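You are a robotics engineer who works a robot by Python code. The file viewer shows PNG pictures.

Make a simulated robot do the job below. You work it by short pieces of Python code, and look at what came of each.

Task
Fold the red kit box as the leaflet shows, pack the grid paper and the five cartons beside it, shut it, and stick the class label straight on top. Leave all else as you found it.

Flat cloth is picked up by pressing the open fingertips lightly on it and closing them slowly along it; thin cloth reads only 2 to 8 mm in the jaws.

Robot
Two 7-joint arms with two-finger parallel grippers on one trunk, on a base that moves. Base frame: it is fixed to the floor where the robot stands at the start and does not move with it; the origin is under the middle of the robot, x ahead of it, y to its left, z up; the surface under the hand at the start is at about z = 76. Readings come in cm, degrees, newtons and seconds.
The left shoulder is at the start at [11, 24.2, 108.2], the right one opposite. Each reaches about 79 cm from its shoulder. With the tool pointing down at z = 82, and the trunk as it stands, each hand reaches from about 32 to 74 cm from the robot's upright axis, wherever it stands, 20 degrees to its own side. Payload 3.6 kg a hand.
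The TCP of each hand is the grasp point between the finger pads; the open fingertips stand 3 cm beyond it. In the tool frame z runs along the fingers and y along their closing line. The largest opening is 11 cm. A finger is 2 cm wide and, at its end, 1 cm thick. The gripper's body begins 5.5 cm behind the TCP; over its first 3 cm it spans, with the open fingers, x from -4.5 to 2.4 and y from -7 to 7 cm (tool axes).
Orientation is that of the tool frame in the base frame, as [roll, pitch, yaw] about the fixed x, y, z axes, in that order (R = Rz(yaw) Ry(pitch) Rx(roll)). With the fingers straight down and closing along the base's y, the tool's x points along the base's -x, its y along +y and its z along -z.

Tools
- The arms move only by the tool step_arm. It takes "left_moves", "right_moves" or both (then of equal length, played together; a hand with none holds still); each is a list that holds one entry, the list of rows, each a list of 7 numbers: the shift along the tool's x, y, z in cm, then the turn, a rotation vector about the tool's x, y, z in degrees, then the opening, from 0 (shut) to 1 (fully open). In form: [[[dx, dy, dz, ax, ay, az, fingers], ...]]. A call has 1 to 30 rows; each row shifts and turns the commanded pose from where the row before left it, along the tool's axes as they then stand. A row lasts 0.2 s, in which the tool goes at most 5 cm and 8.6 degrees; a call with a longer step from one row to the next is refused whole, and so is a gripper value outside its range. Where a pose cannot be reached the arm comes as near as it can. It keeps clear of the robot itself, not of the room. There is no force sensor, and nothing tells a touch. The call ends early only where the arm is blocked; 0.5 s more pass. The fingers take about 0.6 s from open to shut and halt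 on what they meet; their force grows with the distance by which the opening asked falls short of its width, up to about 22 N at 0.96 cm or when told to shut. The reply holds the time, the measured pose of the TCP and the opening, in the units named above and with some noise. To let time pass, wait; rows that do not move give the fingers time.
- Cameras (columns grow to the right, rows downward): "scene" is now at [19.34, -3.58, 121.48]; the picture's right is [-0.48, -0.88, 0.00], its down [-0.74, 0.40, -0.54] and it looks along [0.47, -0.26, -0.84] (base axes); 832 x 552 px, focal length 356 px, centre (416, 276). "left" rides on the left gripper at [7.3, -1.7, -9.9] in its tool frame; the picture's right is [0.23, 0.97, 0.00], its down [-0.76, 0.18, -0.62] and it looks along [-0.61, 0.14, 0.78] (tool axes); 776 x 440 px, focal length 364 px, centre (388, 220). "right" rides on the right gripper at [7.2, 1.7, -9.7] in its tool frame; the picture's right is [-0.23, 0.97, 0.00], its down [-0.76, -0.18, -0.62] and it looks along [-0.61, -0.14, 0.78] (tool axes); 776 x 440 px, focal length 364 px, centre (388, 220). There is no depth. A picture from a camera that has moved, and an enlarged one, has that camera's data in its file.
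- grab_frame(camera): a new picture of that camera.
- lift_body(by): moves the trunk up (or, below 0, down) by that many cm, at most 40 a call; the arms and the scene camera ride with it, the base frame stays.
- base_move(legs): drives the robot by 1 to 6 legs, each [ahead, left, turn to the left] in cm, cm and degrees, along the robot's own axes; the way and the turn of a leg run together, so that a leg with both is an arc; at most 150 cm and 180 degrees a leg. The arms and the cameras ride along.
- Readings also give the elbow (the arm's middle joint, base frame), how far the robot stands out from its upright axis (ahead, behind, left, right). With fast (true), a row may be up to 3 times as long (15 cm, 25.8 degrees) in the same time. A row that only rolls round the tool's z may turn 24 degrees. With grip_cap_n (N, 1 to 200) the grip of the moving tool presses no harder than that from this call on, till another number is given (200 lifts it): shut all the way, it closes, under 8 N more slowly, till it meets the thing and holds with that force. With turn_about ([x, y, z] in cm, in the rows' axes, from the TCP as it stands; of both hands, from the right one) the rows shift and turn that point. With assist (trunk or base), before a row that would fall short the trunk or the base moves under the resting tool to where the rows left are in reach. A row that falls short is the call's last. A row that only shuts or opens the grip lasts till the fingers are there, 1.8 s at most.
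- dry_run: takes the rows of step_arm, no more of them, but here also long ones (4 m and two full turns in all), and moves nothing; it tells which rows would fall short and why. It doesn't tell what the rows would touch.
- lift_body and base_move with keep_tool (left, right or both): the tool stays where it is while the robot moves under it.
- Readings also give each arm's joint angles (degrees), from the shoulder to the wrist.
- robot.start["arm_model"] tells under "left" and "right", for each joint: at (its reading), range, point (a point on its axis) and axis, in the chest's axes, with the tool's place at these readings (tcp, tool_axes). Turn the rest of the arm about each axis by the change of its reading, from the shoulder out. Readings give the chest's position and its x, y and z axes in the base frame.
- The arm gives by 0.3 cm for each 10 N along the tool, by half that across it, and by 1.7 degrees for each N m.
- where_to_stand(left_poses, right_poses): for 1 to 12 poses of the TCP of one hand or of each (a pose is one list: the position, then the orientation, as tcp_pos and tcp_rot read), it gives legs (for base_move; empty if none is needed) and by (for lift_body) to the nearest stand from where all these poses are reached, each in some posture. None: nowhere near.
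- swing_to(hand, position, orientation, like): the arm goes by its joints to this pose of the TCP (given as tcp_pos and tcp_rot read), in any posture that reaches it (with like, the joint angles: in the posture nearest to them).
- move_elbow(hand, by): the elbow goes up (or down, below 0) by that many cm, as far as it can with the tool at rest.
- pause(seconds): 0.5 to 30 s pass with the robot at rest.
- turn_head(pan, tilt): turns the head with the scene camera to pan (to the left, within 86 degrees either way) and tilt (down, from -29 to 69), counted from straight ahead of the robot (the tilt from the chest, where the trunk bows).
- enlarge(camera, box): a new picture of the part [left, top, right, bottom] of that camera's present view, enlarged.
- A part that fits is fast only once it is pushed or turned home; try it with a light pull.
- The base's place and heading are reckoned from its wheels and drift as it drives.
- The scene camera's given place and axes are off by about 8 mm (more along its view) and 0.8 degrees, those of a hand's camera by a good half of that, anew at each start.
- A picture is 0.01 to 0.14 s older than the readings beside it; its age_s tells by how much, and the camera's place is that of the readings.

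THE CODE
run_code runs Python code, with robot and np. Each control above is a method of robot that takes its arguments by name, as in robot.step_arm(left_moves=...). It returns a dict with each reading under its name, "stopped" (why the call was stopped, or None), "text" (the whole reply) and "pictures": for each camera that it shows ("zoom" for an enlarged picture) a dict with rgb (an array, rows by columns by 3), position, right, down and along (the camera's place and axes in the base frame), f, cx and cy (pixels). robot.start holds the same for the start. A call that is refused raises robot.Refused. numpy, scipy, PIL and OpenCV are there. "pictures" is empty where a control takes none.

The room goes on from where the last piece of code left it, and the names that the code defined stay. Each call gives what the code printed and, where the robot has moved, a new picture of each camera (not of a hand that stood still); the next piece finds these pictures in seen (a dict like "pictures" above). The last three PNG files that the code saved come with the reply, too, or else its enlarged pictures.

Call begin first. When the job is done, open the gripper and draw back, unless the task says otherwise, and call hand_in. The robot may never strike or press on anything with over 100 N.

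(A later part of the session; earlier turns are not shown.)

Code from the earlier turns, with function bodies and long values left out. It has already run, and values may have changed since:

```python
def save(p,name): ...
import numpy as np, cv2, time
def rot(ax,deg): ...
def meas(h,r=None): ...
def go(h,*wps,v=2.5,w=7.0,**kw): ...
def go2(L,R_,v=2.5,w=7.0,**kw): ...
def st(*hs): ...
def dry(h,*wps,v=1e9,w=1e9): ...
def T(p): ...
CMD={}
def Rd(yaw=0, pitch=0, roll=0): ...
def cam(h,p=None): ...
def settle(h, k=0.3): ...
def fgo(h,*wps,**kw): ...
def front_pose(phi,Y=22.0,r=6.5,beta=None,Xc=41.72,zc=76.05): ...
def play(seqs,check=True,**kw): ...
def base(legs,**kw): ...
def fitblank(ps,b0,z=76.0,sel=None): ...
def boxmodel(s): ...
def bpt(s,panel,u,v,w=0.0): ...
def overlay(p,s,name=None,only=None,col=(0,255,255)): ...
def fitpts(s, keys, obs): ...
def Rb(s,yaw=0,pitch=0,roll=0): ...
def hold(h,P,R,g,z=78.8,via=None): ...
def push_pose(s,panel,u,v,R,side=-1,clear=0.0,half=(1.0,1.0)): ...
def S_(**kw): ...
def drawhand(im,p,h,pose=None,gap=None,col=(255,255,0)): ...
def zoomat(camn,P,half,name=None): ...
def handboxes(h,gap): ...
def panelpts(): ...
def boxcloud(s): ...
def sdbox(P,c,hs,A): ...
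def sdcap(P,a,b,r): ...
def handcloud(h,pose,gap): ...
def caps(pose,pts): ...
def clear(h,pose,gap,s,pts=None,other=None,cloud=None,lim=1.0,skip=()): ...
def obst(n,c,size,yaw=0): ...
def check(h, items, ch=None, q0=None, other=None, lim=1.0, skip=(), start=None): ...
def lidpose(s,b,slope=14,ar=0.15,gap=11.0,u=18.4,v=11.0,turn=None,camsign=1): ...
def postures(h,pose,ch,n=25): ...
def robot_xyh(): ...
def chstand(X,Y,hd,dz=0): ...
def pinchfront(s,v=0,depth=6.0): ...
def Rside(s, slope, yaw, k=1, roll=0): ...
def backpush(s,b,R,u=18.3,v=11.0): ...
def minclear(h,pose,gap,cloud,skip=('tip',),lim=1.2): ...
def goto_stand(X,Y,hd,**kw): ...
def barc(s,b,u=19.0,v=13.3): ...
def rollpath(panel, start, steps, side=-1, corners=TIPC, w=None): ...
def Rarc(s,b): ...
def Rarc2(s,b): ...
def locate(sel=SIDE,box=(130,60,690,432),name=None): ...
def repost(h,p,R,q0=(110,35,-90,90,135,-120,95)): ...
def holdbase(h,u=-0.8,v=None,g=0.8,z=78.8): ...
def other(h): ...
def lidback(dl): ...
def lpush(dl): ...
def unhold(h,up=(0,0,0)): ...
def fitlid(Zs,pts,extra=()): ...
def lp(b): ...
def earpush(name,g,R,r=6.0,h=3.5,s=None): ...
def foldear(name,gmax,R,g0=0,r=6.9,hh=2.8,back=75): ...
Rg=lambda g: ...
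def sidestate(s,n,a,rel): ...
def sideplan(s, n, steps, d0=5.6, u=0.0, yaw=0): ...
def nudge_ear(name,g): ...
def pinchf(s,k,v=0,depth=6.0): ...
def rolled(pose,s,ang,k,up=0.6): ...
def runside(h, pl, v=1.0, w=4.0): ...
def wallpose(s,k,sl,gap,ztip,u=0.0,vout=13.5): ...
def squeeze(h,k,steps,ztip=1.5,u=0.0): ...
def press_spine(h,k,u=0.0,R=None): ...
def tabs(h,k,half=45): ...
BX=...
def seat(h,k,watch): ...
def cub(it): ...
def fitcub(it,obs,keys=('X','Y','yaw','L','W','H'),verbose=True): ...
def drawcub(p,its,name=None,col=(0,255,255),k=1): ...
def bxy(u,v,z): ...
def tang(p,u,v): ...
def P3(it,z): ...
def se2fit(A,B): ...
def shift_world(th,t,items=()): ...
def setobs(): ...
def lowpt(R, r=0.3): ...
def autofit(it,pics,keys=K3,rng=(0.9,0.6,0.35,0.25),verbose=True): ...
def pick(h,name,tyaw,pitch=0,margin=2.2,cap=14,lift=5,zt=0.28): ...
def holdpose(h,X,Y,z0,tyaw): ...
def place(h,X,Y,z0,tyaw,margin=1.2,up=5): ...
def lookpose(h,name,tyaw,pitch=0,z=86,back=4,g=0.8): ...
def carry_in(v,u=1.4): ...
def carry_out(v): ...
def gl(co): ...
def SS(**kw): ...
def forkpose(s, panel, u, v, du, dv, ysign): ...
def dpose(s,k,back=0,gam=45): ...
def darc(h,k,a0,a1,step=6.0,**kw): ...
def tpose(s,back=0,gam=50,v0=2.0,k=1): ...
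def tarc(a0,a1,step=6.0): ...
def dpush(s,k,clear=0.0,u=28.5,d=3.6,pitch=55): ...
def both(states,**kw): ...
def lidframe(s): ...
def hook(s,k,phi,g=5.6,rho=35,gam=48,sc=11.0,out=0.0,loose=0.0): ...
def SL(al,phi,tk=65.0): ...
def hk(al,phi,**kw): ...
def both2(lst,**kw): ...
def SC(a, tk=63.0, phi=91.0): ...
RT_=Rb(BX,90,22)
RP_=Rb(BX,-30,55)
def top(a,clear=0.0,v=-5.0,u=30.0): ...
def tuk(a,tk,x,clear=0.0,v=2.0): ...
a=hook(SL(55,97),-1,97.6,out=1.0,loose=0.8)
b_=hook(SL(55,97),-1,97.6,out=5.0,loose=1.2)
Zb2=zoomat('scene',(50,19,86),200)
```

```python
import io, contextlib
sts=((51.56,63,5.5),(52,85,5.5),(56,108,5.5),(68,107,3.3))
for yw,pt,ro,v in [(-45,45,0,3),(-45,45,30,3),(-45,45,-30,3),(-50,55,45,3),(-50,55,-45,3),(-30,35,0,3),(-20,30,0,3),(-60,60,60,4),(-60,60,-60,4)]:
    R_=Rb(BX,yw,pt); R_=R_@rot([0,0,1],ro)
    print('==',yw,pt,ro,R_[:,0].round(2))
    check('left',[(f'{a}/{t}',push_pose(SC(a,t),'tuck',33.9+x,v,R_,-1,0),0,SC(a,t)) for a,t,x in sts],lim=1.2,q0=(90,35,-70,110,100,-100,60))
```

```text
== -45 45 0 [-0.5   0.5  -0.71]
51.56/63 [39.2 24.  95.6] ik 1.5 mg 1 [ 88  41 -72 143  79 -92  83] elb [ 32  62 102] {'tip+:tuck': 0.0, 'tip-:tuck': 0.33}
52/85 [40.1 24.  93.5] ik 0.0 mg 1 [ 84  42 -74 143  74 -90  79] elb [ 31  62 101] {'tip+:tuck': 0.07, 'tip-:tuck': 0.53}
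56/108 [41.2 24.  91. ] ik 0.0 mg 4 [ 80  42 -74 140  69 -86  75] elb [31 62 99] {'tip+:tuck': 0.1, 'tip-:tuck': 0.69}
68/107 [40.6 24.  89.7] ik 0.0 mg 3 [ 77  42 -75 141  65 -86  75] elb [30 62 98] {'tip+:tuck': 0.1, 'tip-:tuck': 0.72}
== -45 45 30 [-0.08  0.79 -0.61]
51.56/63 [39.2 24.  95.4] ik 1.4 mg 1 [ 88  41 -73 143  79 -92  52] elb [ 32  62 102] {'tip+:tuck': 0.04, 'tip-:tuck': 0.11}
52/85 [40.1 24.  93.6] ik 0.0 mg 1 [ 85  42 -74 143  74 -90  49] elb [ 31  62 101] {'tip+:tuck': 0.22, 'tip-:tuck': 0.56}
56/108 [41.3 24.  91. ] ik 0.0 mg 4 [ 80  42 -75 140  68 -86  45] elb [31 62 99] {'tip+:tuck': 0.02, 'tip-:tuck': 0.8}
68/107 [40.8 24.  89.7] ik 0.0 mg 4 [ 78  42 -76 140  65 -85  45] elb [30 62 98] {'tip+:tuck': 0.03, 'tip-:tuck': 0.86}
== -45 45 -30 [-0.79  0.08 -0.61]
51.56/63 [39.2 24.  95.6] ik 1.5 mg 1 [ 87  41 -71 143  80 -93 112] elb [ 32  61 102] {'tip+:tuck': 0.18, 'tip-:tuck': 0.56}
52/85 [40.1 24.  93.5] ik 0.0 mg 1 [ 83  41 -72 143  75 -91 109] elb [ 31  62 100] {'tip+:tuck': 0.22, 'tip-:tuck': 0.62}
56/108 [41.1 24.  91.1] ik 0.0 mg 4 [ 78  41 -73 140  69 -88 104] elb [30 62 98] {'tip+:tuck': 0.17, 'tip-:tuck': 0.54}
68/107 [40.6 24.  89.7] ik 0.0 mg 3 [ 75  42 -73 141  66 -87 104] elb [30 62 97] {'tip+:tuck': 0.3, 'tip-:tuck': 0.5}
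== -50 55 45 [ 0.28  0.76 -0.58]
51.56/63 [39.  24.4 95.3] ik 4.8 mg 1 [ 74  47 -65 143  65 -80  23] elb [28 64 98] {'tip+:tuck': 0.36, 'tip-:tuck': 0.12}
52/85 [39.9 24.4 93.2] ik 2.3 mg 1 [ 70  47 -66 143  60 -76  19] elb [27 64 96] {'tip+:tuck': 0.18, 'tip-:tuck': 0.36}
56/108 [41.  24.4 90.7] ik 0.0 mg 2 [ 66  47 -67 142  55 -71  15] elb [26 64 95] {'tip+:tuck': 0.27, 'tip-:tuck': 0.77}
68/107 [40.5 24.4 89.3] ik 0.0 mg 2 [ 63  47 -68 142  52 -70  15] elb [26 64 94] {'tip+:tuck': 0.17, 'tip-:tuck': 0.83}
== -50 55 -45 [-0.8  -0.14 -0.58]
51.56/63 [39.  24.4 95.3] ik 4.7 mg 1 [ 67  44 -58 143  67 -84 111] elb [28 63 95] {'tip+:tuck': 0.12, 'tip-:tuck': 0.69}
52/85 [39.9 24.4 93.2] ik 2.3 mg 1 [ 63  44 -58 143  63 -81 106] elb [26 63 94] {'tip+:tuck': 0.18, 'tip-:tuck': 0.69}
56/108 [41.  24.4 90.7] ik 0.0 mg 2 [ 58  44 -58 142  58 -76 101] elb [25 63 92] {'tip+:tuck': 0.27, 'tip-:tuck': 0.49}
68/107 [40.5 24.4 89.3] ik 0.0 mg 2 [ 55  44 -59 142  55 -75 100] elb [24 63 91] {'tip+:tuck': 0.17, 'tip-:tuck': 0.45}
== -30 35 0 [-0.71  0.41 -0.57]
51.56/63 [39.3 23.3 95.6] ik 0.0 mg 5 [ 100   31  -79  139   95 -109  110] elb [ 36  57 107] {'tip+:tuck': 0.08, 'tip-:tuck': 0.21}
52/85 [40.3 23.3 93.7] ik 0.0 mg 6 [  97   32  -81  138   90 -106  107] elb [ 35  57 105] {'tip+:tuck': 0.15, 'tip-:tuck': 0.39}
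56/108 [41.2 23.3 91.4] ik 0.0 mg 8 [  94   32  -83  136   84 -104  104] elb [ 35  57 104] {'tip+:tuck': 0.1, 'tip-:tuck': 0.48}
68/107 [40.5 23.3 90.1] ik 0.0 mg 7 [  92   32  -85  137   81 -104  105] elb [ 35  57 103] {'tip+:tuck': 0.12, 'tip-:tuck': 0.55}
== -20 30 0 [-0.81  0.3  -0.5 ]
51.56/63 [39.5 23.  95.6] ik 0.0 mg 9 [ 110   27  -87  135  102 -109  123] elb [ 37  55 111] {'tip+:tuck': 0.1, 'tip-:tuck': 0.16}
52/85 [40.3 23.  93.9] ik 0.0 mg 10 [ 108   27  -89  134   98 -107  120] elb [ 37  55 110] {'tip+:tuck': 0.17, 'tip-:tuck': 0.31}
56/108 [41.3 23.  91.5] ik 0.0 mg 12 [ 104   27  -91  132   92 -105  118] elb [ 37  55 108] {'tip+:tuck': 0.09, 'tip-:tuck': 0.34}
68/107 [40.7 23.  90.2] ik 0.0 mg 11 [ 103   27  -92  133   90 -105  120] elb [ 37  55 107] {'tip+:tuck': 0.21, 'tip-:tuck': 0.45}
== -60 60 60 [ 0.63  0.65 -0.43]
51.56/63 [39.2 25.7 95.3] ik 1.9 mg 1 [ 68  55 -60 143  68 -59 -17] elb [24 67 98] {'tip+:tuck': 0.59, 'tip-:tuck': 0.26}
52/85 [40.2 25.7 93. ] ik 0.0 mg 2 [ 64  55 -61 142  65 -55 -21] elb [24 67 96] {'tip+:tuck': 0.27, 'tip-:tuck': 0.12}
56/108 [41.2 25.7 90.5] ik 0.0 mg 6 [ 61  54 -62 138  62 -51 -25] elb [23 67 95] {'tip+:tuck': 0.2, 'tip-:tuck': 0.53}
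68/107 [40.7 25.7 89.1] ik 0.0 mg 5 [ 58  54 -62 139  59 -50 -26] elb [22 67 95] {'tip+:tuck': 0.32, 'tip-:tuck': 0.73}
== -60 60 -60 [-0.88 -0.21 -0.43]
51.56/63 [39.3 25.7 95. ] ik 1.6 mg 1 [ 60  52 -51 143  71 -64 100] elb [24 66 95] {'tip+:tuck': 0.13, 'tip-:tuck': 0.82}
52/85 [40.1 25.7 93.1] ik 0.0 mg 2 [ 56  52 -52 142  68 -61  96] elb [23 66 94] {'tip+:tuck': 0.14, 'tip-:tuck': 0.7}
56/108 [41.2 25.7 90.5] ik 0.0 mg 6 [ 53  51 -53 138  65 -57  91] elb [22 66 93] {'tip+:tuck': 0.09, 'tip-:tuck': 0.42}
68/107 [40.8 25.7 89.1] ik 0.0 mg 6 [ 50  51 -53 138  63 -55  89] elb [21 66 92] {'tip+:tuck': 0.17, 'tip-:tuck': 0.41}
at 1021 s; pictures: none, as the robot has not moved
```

```python
def top(a,clear=0.0,v=-7.5,u=30.0): return push_pose(SC(a),'lid',u,v,RT_,-1,clear)
fgo('right',top(51.56,1.5),v=1.0); go('right',top(51.56,-0.1),v=0.4); st('right')
a=hook(SL(55,97),1,97.6,out=1.0,loose=0.8); b_=hook(SL(55,97),1,97.6,out=5.0,loose=1.2)
go('left',a,v=0.4); go('left',b_,v=1.0)
fgo('left',(b_[0]+[0,3,9],b_[1],0.0)); st('left')
RP_=Rb(BX,-14,27)
def tuk(a,tk,x,clear=0.0,v=3.0): return push_pose(SC(a,tk),'tuck',33.9+x,v,RP_,-1,clear)
W1=(np.array([47,38,102.]),Rd(-50,35)); W2=(np.array([42,28,101.]),RP_)
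check('left',[('w1',W1,0,SC(51.56)),('w2',W2,0,SC(51.56)),('up',tuk(51.56,63,5.5,2),0,SC(51.56))]+[(f'{a}/{t}',tuk(a,t,x),0,SC(a,t)) for a,t,x in sts],lim=3,other=other('left'))
print(dry('left',W1,W2,tuk(51.56,63,5.5,2),*[tuk(a,t,x) for a,t,x in sts]))
Zs_=zoomat('left',bxy(-3,12,88),250); overlay(Zs_,SC(51.56),'a.png');
```

```text
right tcp [49.67 10.8  96.09] z [ 0.    0.38 -0.93] y [-1.    0.01 -0.  ] gap 0.01 err [ 0.04 -0.03  0.03] [ 0.2  -0.09 -0.14] q [103.7, 36.0, -79.2, 101.6, 129.0, -95.6, 5.6] elb [ 35.39 -21.17 108.29]
left tcp [ 47.88  40.93 101.59] z [ 0.53 -0.74 -0.42] y [ 0.18 -0.39  0.9 ] gap 3.43 err [0.07 0.05 0.23] [0.22 0.11 0.27] q [40.2, 54.7, -6.3, 126.0, 109.5, -73.4, -87.0] elb [17.99 68.02 93.35]
w1 [ 47.  38. 102.] ik 0.0 mg 21 [  84   55  -46  123  119 -102   44] elb [ 26  68 103] {}
w2 [ 42.  28. 101.] ik 0.0 mg 13 [ 118   36  -83  131  116 -109  116] elb [ 34  59 115] {}
up [38.8 22.8 97.4] ik 0.0 mg 11 [ 119   24  -90  133  111 -106  128] elb [ 36  53 116] {'tip+:tuck': 2.0, 'tip-:tuck': 2.11}
51.56/63 [39.6 22.8 95.6] ik 0.0 mg 12 [ 117   24  -92  132  106 -104  127] elb [ 36  53 115] {'tip+:tuck': 0.06, 'fin+:tuck': 2.94, 'tip-:tuck': 0.17}
52/85 [40.4 22.8 93.9] ik 0.0 mg 13 [ 115   24  -94  131  102 -102  125] elb [ 37  53 114] {'tip+:tuck': 0.17, 'fin+:tuck': 2.73, 'tip-:tuck': 0.25, 'fin-:tuck': 3.0}
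56/108 [41.4 22.8 91.6] ik 0.0 mg 15 [ 111   24  -96  129   97 -101  124] elb [ 37  53 112] {'tip+:tuck': 0.08, 'fin+:tuck': 1.93, 'tip-:tuck': 0.27, 'fin-:tuck': 2.27}
68/107 [40.8 22.8 90.3] ik 0.0 mg 14 [ 110   24  -97  130   95 -102  126] elb [ 37  53 111] {'tip+:f': 2.57, 'tip+:lid': 1.41, 'tip+:tuck': 0.24, 'fin+:tuck': 1.45, 'fin+:lid': 1.46, 'tip-:f': 2.6, 'tip-:lid': 1.63, 'tip-:tuck': 0.41, 'fin-:tuck': 1.8, 'fin-:lid': 1.81}
every row is in reach
at 1027 s; pictures: scene, right, left, a.png
```

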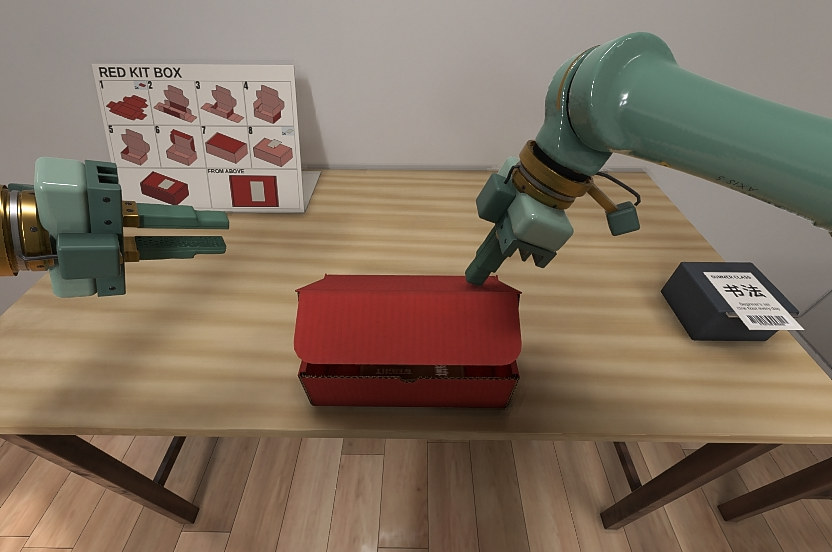

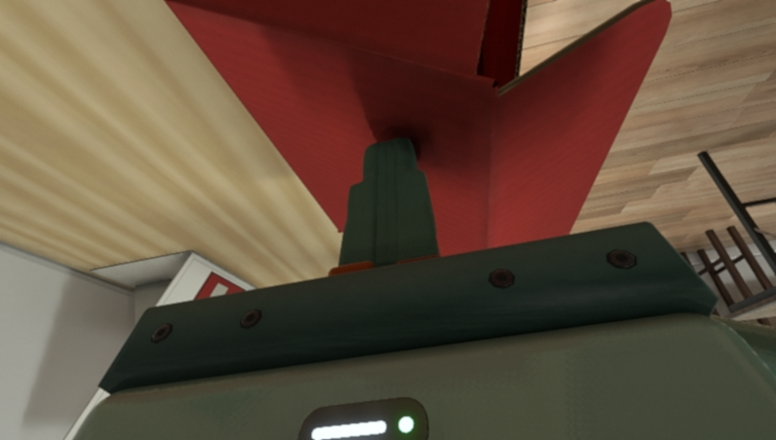

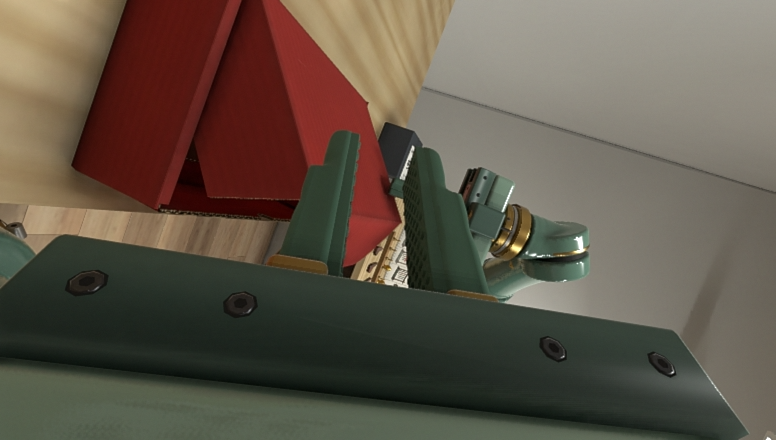

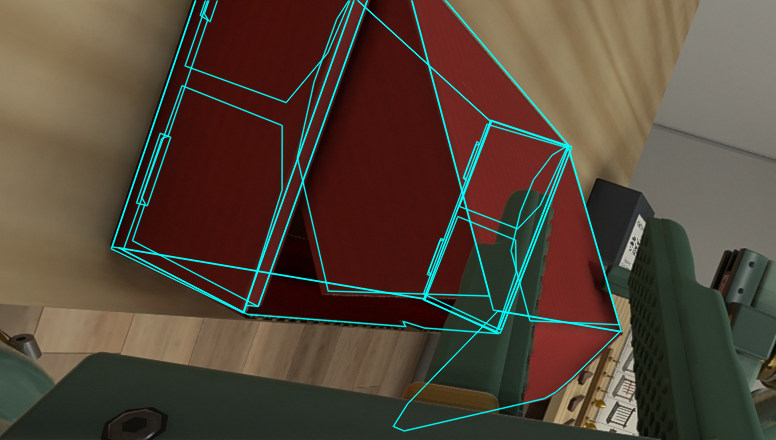

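```python
fgo('left',(*W1,0.0),W2,tuk(51.56,63,5.5,2)); st('left')
go('left',tuk(51.56,63,5.5,0.2),v=0.6)
go('left',*[tuk(51.56,t,5.5) for t in (63,68,73,78,83,88)],v=0.4); st('left','right')
VR=cam('right'); overlay(VR,SC(51.56,88),'a.png')
Zb2=zoomat('scene',(46,19,87),170); overlay(Zb2,SC(51.56,88),'b.png');
```

```text
left tcp [38.87 22.86 97.28] z [ 0.44 -0.11 -0.89] y [0.24 0.97 0.  ] gap 0.02 err [ 0.08  0.03 -0.1 ] [0.09 0.12 0.17] q [110.5, 23.8, -82.3, 132.7, 113.6, -117.5, 132.2] elb [ 36.89  53.17 112.11]
left tcp [40.63 22.72 93.83] z [ 0.44 -0.11 -0.89] y [0.24 0.97 0.  ] gap 0.04 err [ 0.01 -0.1  -0.06] [0.14 0.17 0.25] q [104.0, 24.1, -84.5, 130.3, 105.1, -116.2, 128.3] elb [ 37.39  53.4  108.42]
right tcp [49.63 10.82 96.04] z [ 0.    0.38 -0.93] y [-1.    0.01  0.  ] gap 0.01 err [-0.   -0.01 -0.02] [ 0.1 -0.  -0.1] q [103.4, 36.0, -79.3, 101.5, 128.8, -95.5, 5.4] elb [ 35.41 -21.21 108.72]
at 1035 s; pictures: scene, left, a.png, b.png
```

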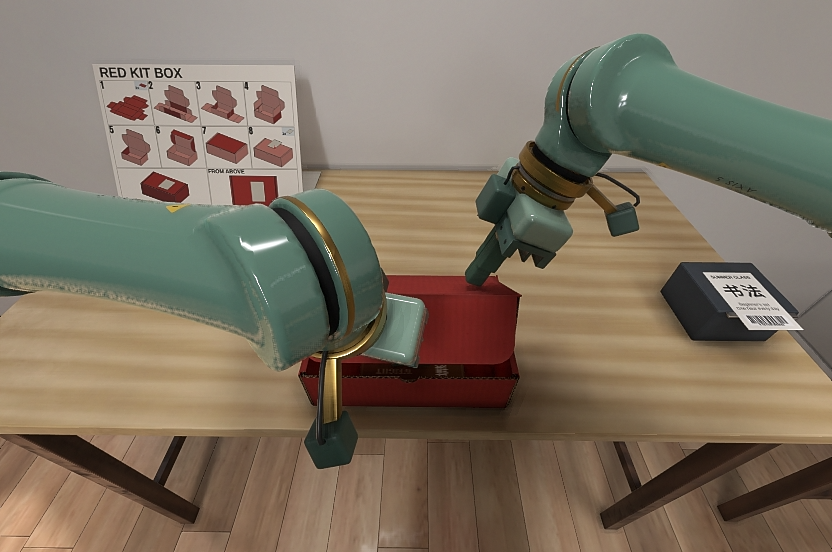

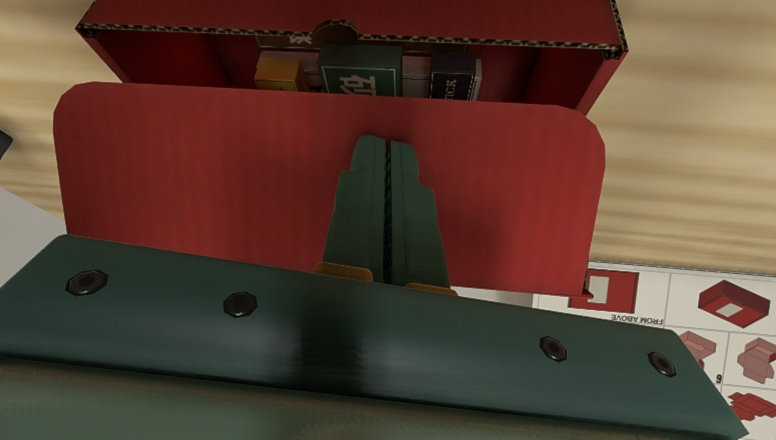

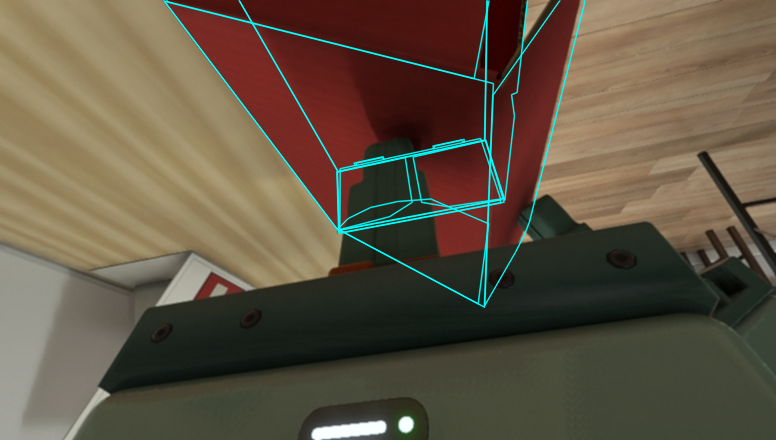

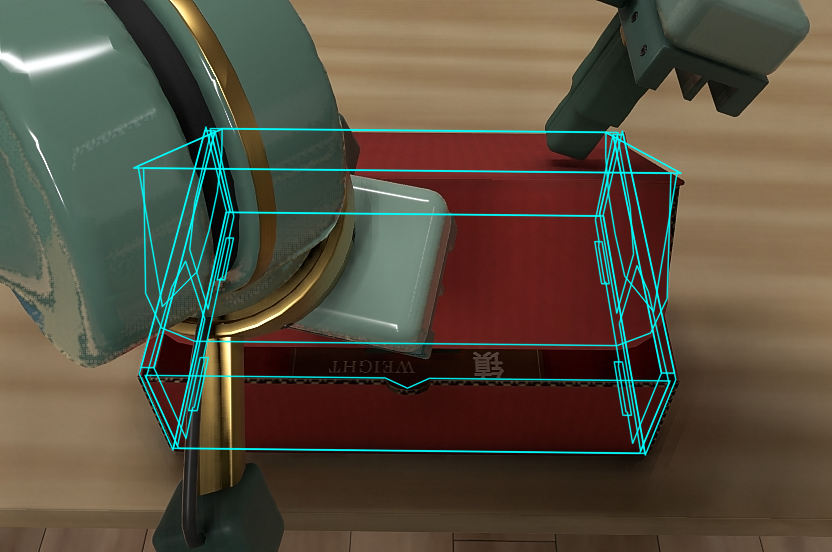

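```python
path=[(52.5,92),(53,96),(53.5,100),(54,104),(54.5,107),(55,109),(56.5,109),(58,109)]
go2([tuk(a,t,5.5) for a,t in path],[top(a,-0.05) for a,t in path],v=0.35); st('left','right')
VR=cam('right'); overlay(VR,SC(58,109),'a.png')
VLp=cam('left'); overlay(VLp,SC(58,109),'c.png')
Zb2=zoomat('scene',bxy(-8,-6,86),80); overlay(Zb2,SC(58,109),'b.png');
```

```text
left tcp [41.3  22.82 91.07] z [ 0.44 -0.11 -0.89] y [0.24 0.97 0.  ] gap 0.02 err [0.01 0.01 0.09] [0.14 0.17 0.05] q [98.5, 24.5, -85.2, 129.3, 99.1, -116.0, 126.0] elb [ 36.84  53.8  105.5 ]
right tcp [48.51 10.81 94.78] z [ 0.    0.38 -0.93] y [-1.    0.01  0.  ] gap 0.01 err [-0.19 -0.02 -0.14] [ 0.1 -0.  -0.1] q [102.2, 36.9, -79.6, 104.4, 126.8, -94.0, 6.5] elb [ 34.66 -21.62 107.55]
at 1038 s; pictures: scene, right, left, a.png, c.png, b.png
```

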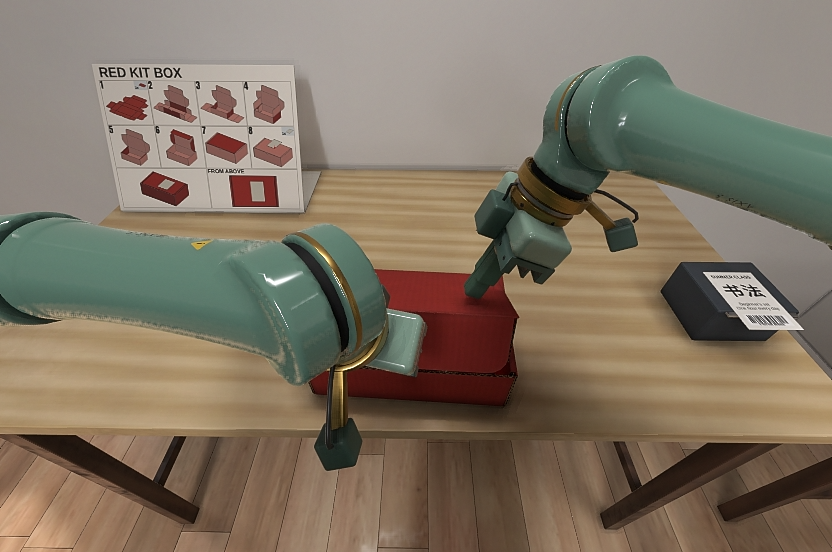

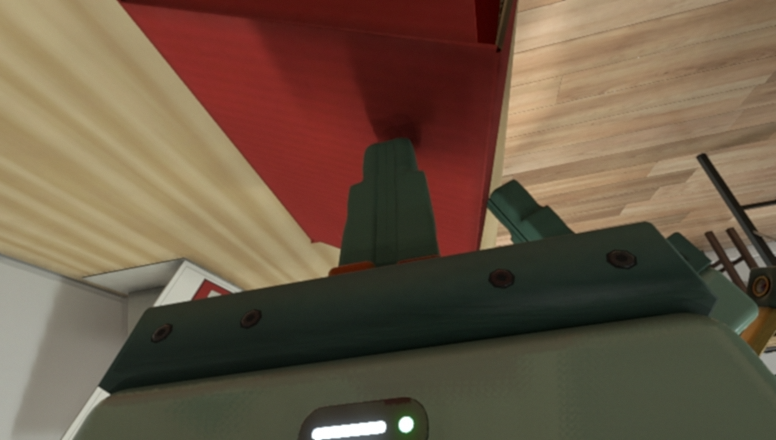

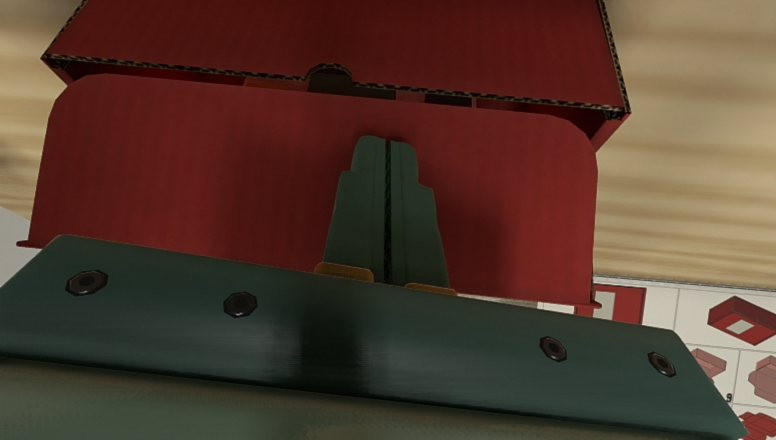

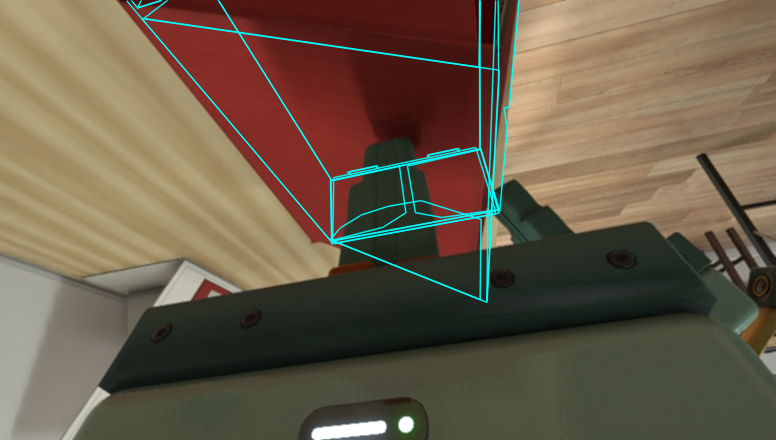

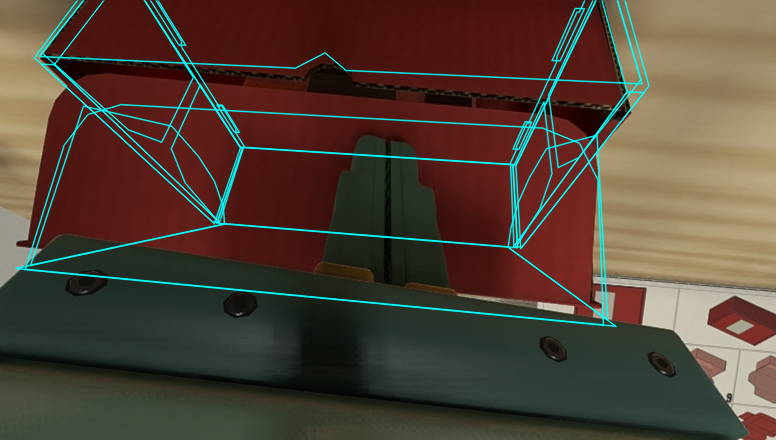

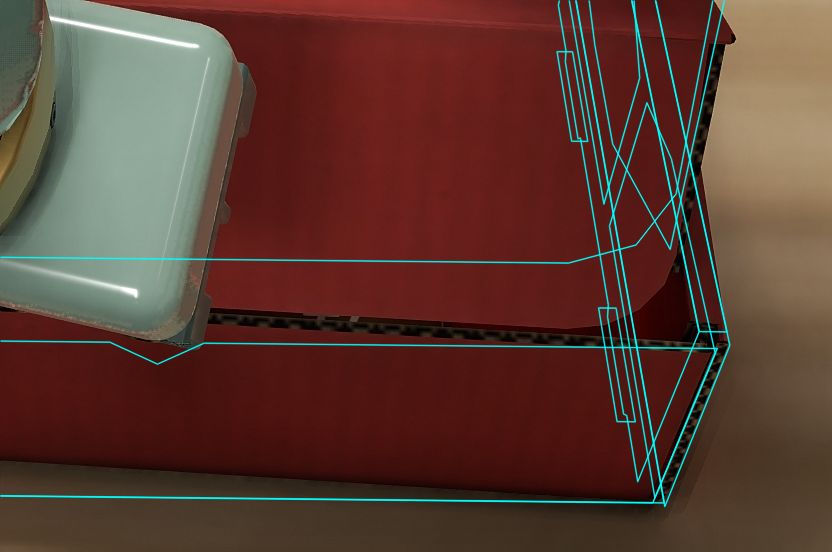

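```python
obs=[(VLp,'f',-17.03,-12.85,(47,58)),(VLp,'f',-17.03,12.85,(620,110)),(VLp,'tuck',41.8,-9.6,(105,74)),(VLp,'tuck',41.8,9.6,(542,115)),(VLp,'lid',33.9,-12.25,(18,241)),(VLp,'lid',33.9,12.25,(598,301)),
(Zb2,'lid',33.9,-12.25,(733,40)),(Zb2,'tuck',41.8,-9.6,(567,324)),(Zb2,'f',-17.03,-12.85,(712,343)),(VR,'lid',17.05,12.25,(311,243)),(VR,'lid',33.9,-12.25,(496,51))]
s2=fitpts(SC(62,102),['X','Y','yaw','lid','tuck','f'],obs)
overlay(VLp,s2,'a.png'); overlay(Zb2,s2,'b.png'); 
def loc(s,P): return (rot([0,0,1],-s['yaw'])@(P-np.array([s['X'],s['Y'],0]))).round(2)
print('tip',loc(s2,bpt(s2,'tuck',41.8,0)),'tip outer',loc(s2,bpt(s2,'tuck',41.8,0,-0.27)),'wall top inner',loc(s2,bpt(s2,'f',-17.03,3)),'hinge',loc(s2,bpt(s2,'lid',17.05,0)))
Z=zoomat('left',bpt(s2,'f',-17.03,-6),200,'c.png')
```

```text
{'X': 51.47, 'Y': 19.02, 'yaw': -3.08, 'lid': 61.73, 'tuck': 97.05, 'f': 87.74} res [-0.4  0.7 -1.7 -1.2  5.  -0.8  1.7 -3.4  2.1  2.5 -1.6  3.4 -0.1 -5.3  2.2  0.7 -6.2  1.   1.3 -4.7  5.1 -8.8]
tip [-9.05 -0.   85.01] tip outer [-9.3  0.  85.1] wall top inner [-9.03  3.   84.46] hinge [ 8.66 -0.   84.48]
at 1038 s; pictures: a.png, b.png, c.png
```

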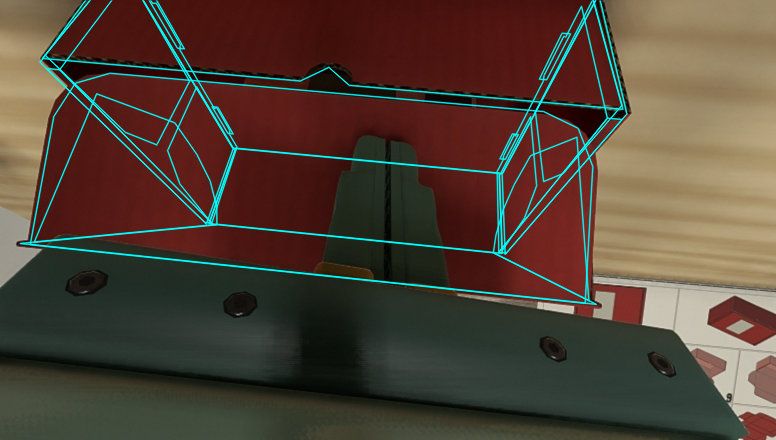

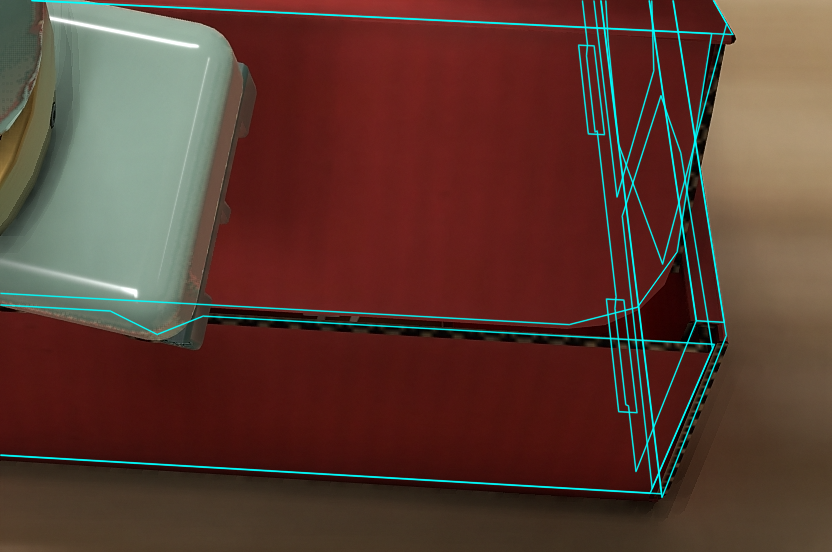

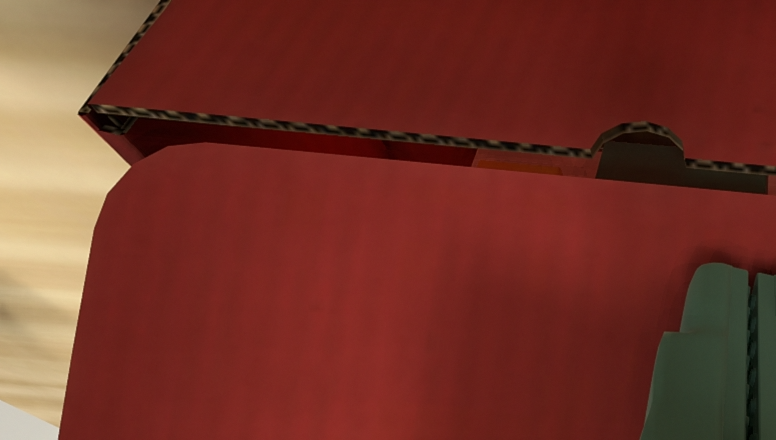

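```python
BX.update(X=float(s2['X']),Y=float(s2['Y']),yaw=float(s2['yaw']),f=88.0)
cur=SC(62,97)
RB_=Rb(BX,90,32)
hb=loc(cur,bpt(cur,'lid',17.05,0)); print(hb)
def backstop(clear=0.0,dz=0.0,v=1.5): return (bxy(hb[0]+0.27+1.0+clear,v,85.3+dz),RB_)
its=[('lift',top(58,3),0,cur),('over',backstop(1.2,9),0,cur),('down',backstop(1.2),0,cur),('touch',backstop(0),0,cur)]
check('right',its,lim=2.0,other=other('right'))
print(dry('right',*[i[1] for i in its]))
tipL=meas('left'); print(loc(cur,tipL[0]+tipL[1]@np.array([-0.9,0,2.9])))
```

```text
[ 8.66 -0.   84.48]
lift [50.8 10.4 97.5] ik 0.0 mg 32 [105  35 -78  97 132 -98   4] elb [ 36 -21 109] {}
over [62.7 19.9 94.3] ik 0.0 mg 32 [ 96   9 -67  54 121 -95 -16] elb [ 39  -7 105] {}
down [62.7 19.9 85.3] ik 0.0 mg 31 [ 87   8 -66  52 113 -87 -24] elb [ 38  -7 100] {'tip+:lid': 1.34, 'tip+:b': 1.33, 'fin+:lid': 0.94, 'fin+:b': 0.94}
touch [61.5 20.  85.3] ik 0.0 mg 33 [ 85  10 -66  58 111 -88 -20] elb [38 -8 99] {'tip+:lid': 0.14, 'tip+:b': 0.13, 'fin+:lid': 0.18, 'fin+:b': 0.18, 'tip-:lid': 1.14, 'tip-:b': 1.13, 'fin-:lid': 1.18, 'fin-:b': 1.18, 'rail:lid': 1.49}
every row is in reach
[-8.28  2.85 88.89]
at 1038 s; pictures: scene
```

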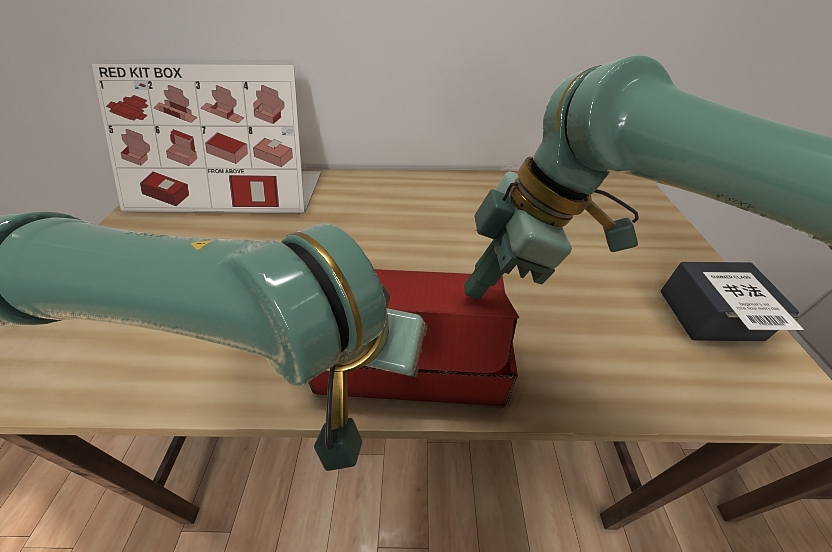

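```python
p,R=CMD['right']
go('right',(p+[1,0,3],R),v=1.0)
fgo('right',backstop(1.2,10),backstop(1.2,0.3),v=1.5)
go('right',backstop(0.0,0.3),v=0.3); st('left','right')
VLp=cam('left'); overlay(VLp,cur,'a.png'); overlay(cam('right'),cur,'b.png');
```

```text
left tcp [41.31 22.84 91.07] z [ 0.44 -0.11 -0.89] y [0.24 0.97 0.  ] gap 0.01 err [0.01 0.02 0.09] [0.14 0.17 0.05] q [98.4, 24.5, -85.2, 129.2, 99.0, -115.9, 125.9] elb [ 36.97  53.59 105.57]
right tcp [61.32 20.14 85.6 ] z [ 0.03  0.52 -0.85] y [-1.    0.05 -0.  ] gap 0.01 err [-0.15  0.15  0.  ] [-0.31 -0.15 -0.03] q [90.1, 11.3, -75.4, 58.4, 117.0, -81.4, -21.8] elb [ 38.51  -8.27 101.29]
at 1045 s; pictures: scene, right, a.png, b.png
```

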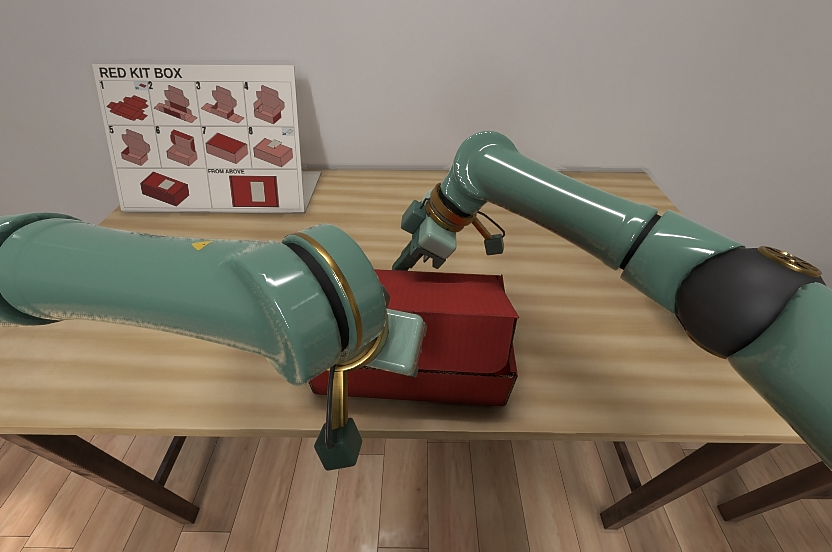

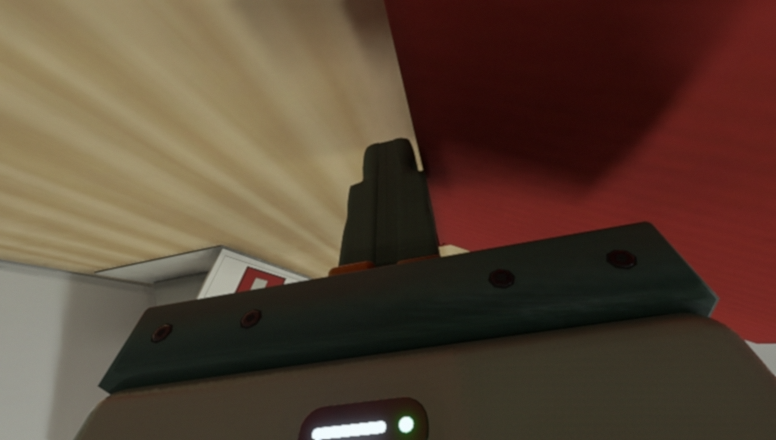

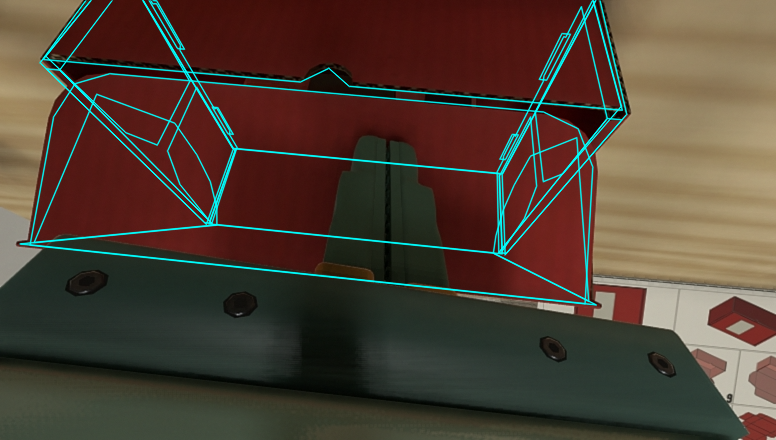

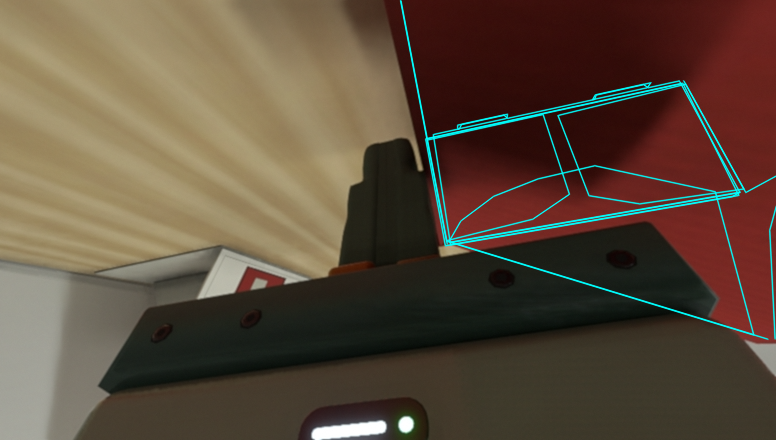

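```python
pL0,RL0=CMD['left']; c0=bpt(cur,'tuck',38.0,3)
eu=rot([0,0,1],BX['yaw'])@np.array([1,0,0])
def lrel(a,t,extra=0.25): return (pL0+bpt(SC(a,t),'tuck',38.0,3)-c0+eu*extra,RL0)
print(lrel(61.5,105)[0]-pL0,lrel(67,105)[0]-pL0)
go('left',lrel(61.5,105),v=0.2); st('left','right')
VLp=cam('left'); overlay(VLp,SC(61.5,105),'a.png')
Zb2=zoomat('scene',bxy(-8,-6,86),80,'b.png'); overlay(Zb2,SC(61.5,105),'c.png');
```

```text
[ 0.83 -0.04 -0.03] [ 0.52 -0.03 -1.56]
left tcp [42.27 22.8  91.05] z [ 0.44 -0.11 -0.89] y [0.24 0.97 0.  ] gap 0.0 err [0.14 0.04 0.1 ] [0.16 0.27 0.05] q [97.7, 24.7, -84.6, 127.6, 98.2, -115.2, 123.5] elb [ 36.93  53.59 105.64]
right tcp [61.36 20.11 85.6 ] z [ 0.03  0.52 -0.85] y [-1.    0.06 -0.  ] gap 0.01 err [-0.1   0.13  0.  ] [-0.31 -0.24 -0.18] q [90.1, 11.3, -75.4, 58.3, 117.0, -81.4, -21.8] elb [ 38.51  -8.27 101.29]
at 1046 s; pictures: scene, left, a.png, b.png, c.png
```

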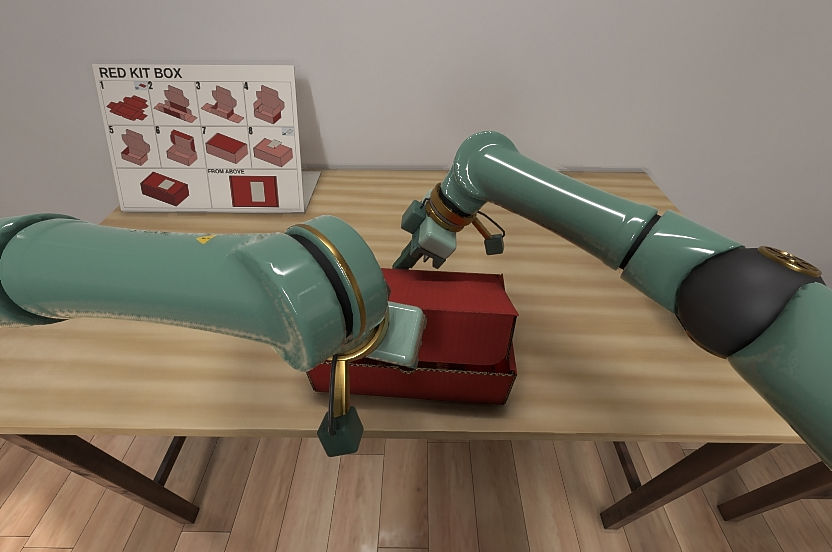

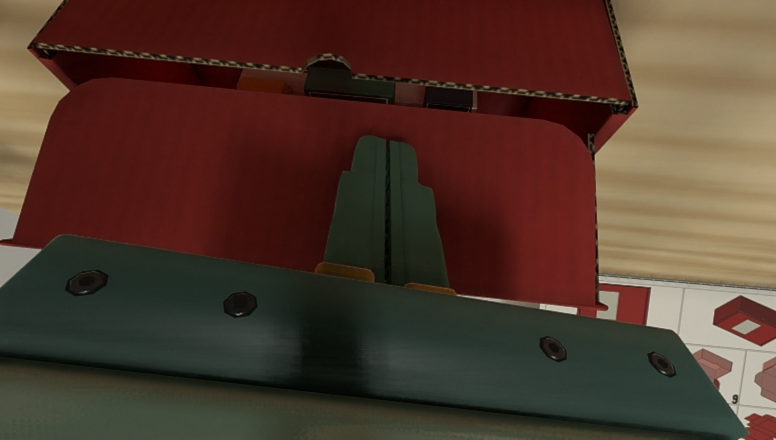

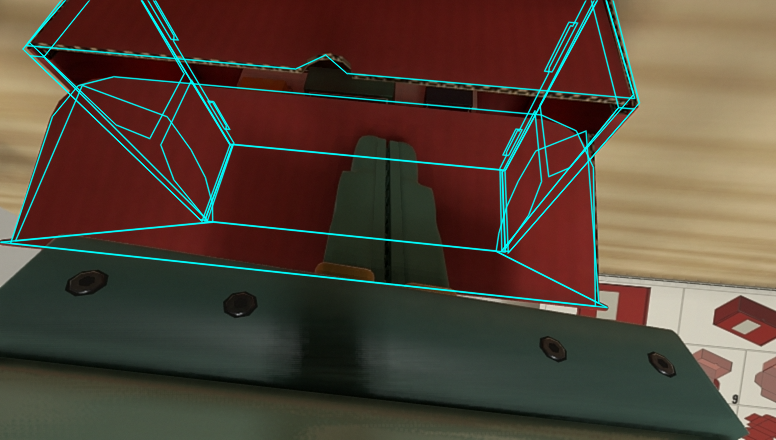

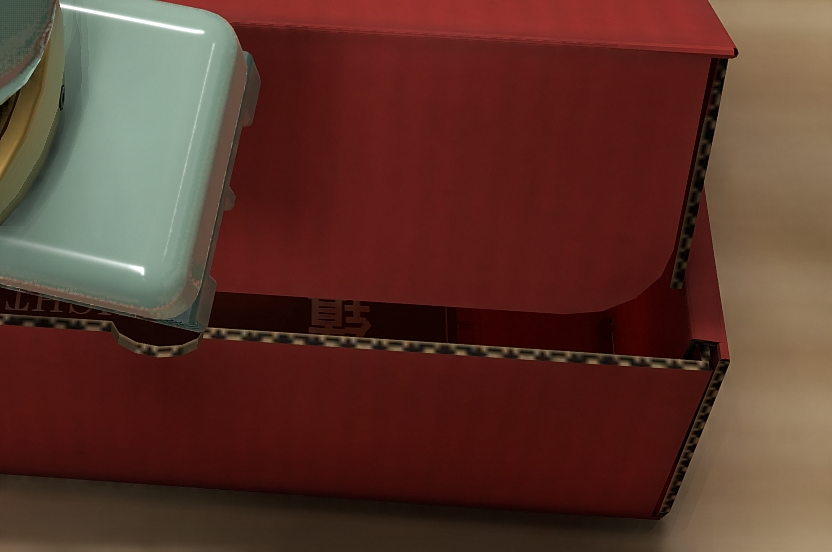

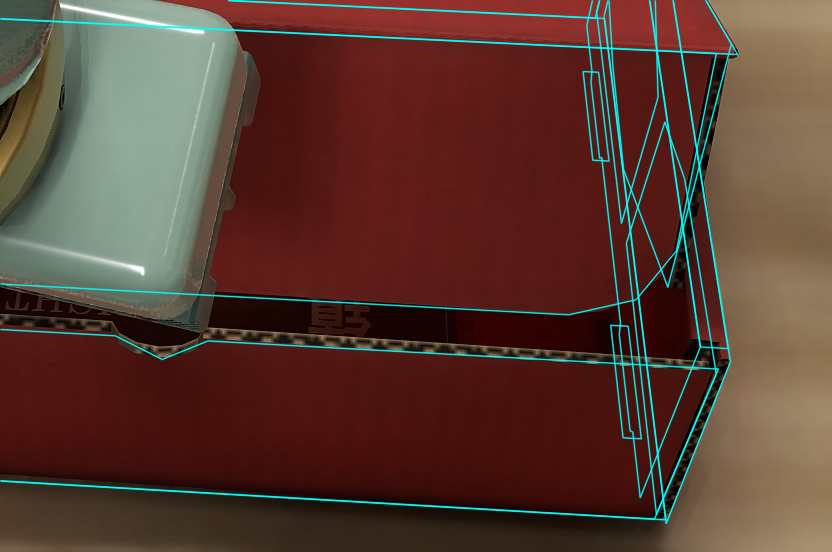

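```python
go('left',*[lrel(a,105.3) for a in (63,65,67,69,70.5)],v=0.25); st('left','right')
VLp=cam('left'); overlay(VLp,SC(70.5,105),'a.png')
Zb2=zoomat('scene',bxy(-8,-6,86),80,'b.png'); overlay(Zb2,SC(70.5,105),'c.png');
```

```text
left tcp [41.89 22.78 88.55] z [ 0.44 -0.11 -0.89] y [ 0.24  0.97 -0.  ] gap 0.01 err [ 0.18 -0.01  0.12] [-0.04  0.22  0.05] q [94.5, 24.7, -86.7, 128.0, 93.3, -114.3, 123.8] elb [ 36.9   53.25 103.38]
right tcp [61.36 20.11 85.6 ] z [ 0.03  0.52 -0.85] y [-1.    0.06 -0.  ] gap 0.01 err [-0.1   0.13  0.  ] [-0.31 -0.24 -0.18] q [90.1, 11.3, -75.4, 58.3, 117.0, -81.4, -21.8] elb [ 38.51  -8.27 101.29]
at 1049 s; pictures: scene, left, a.png, b.png, c.png
```

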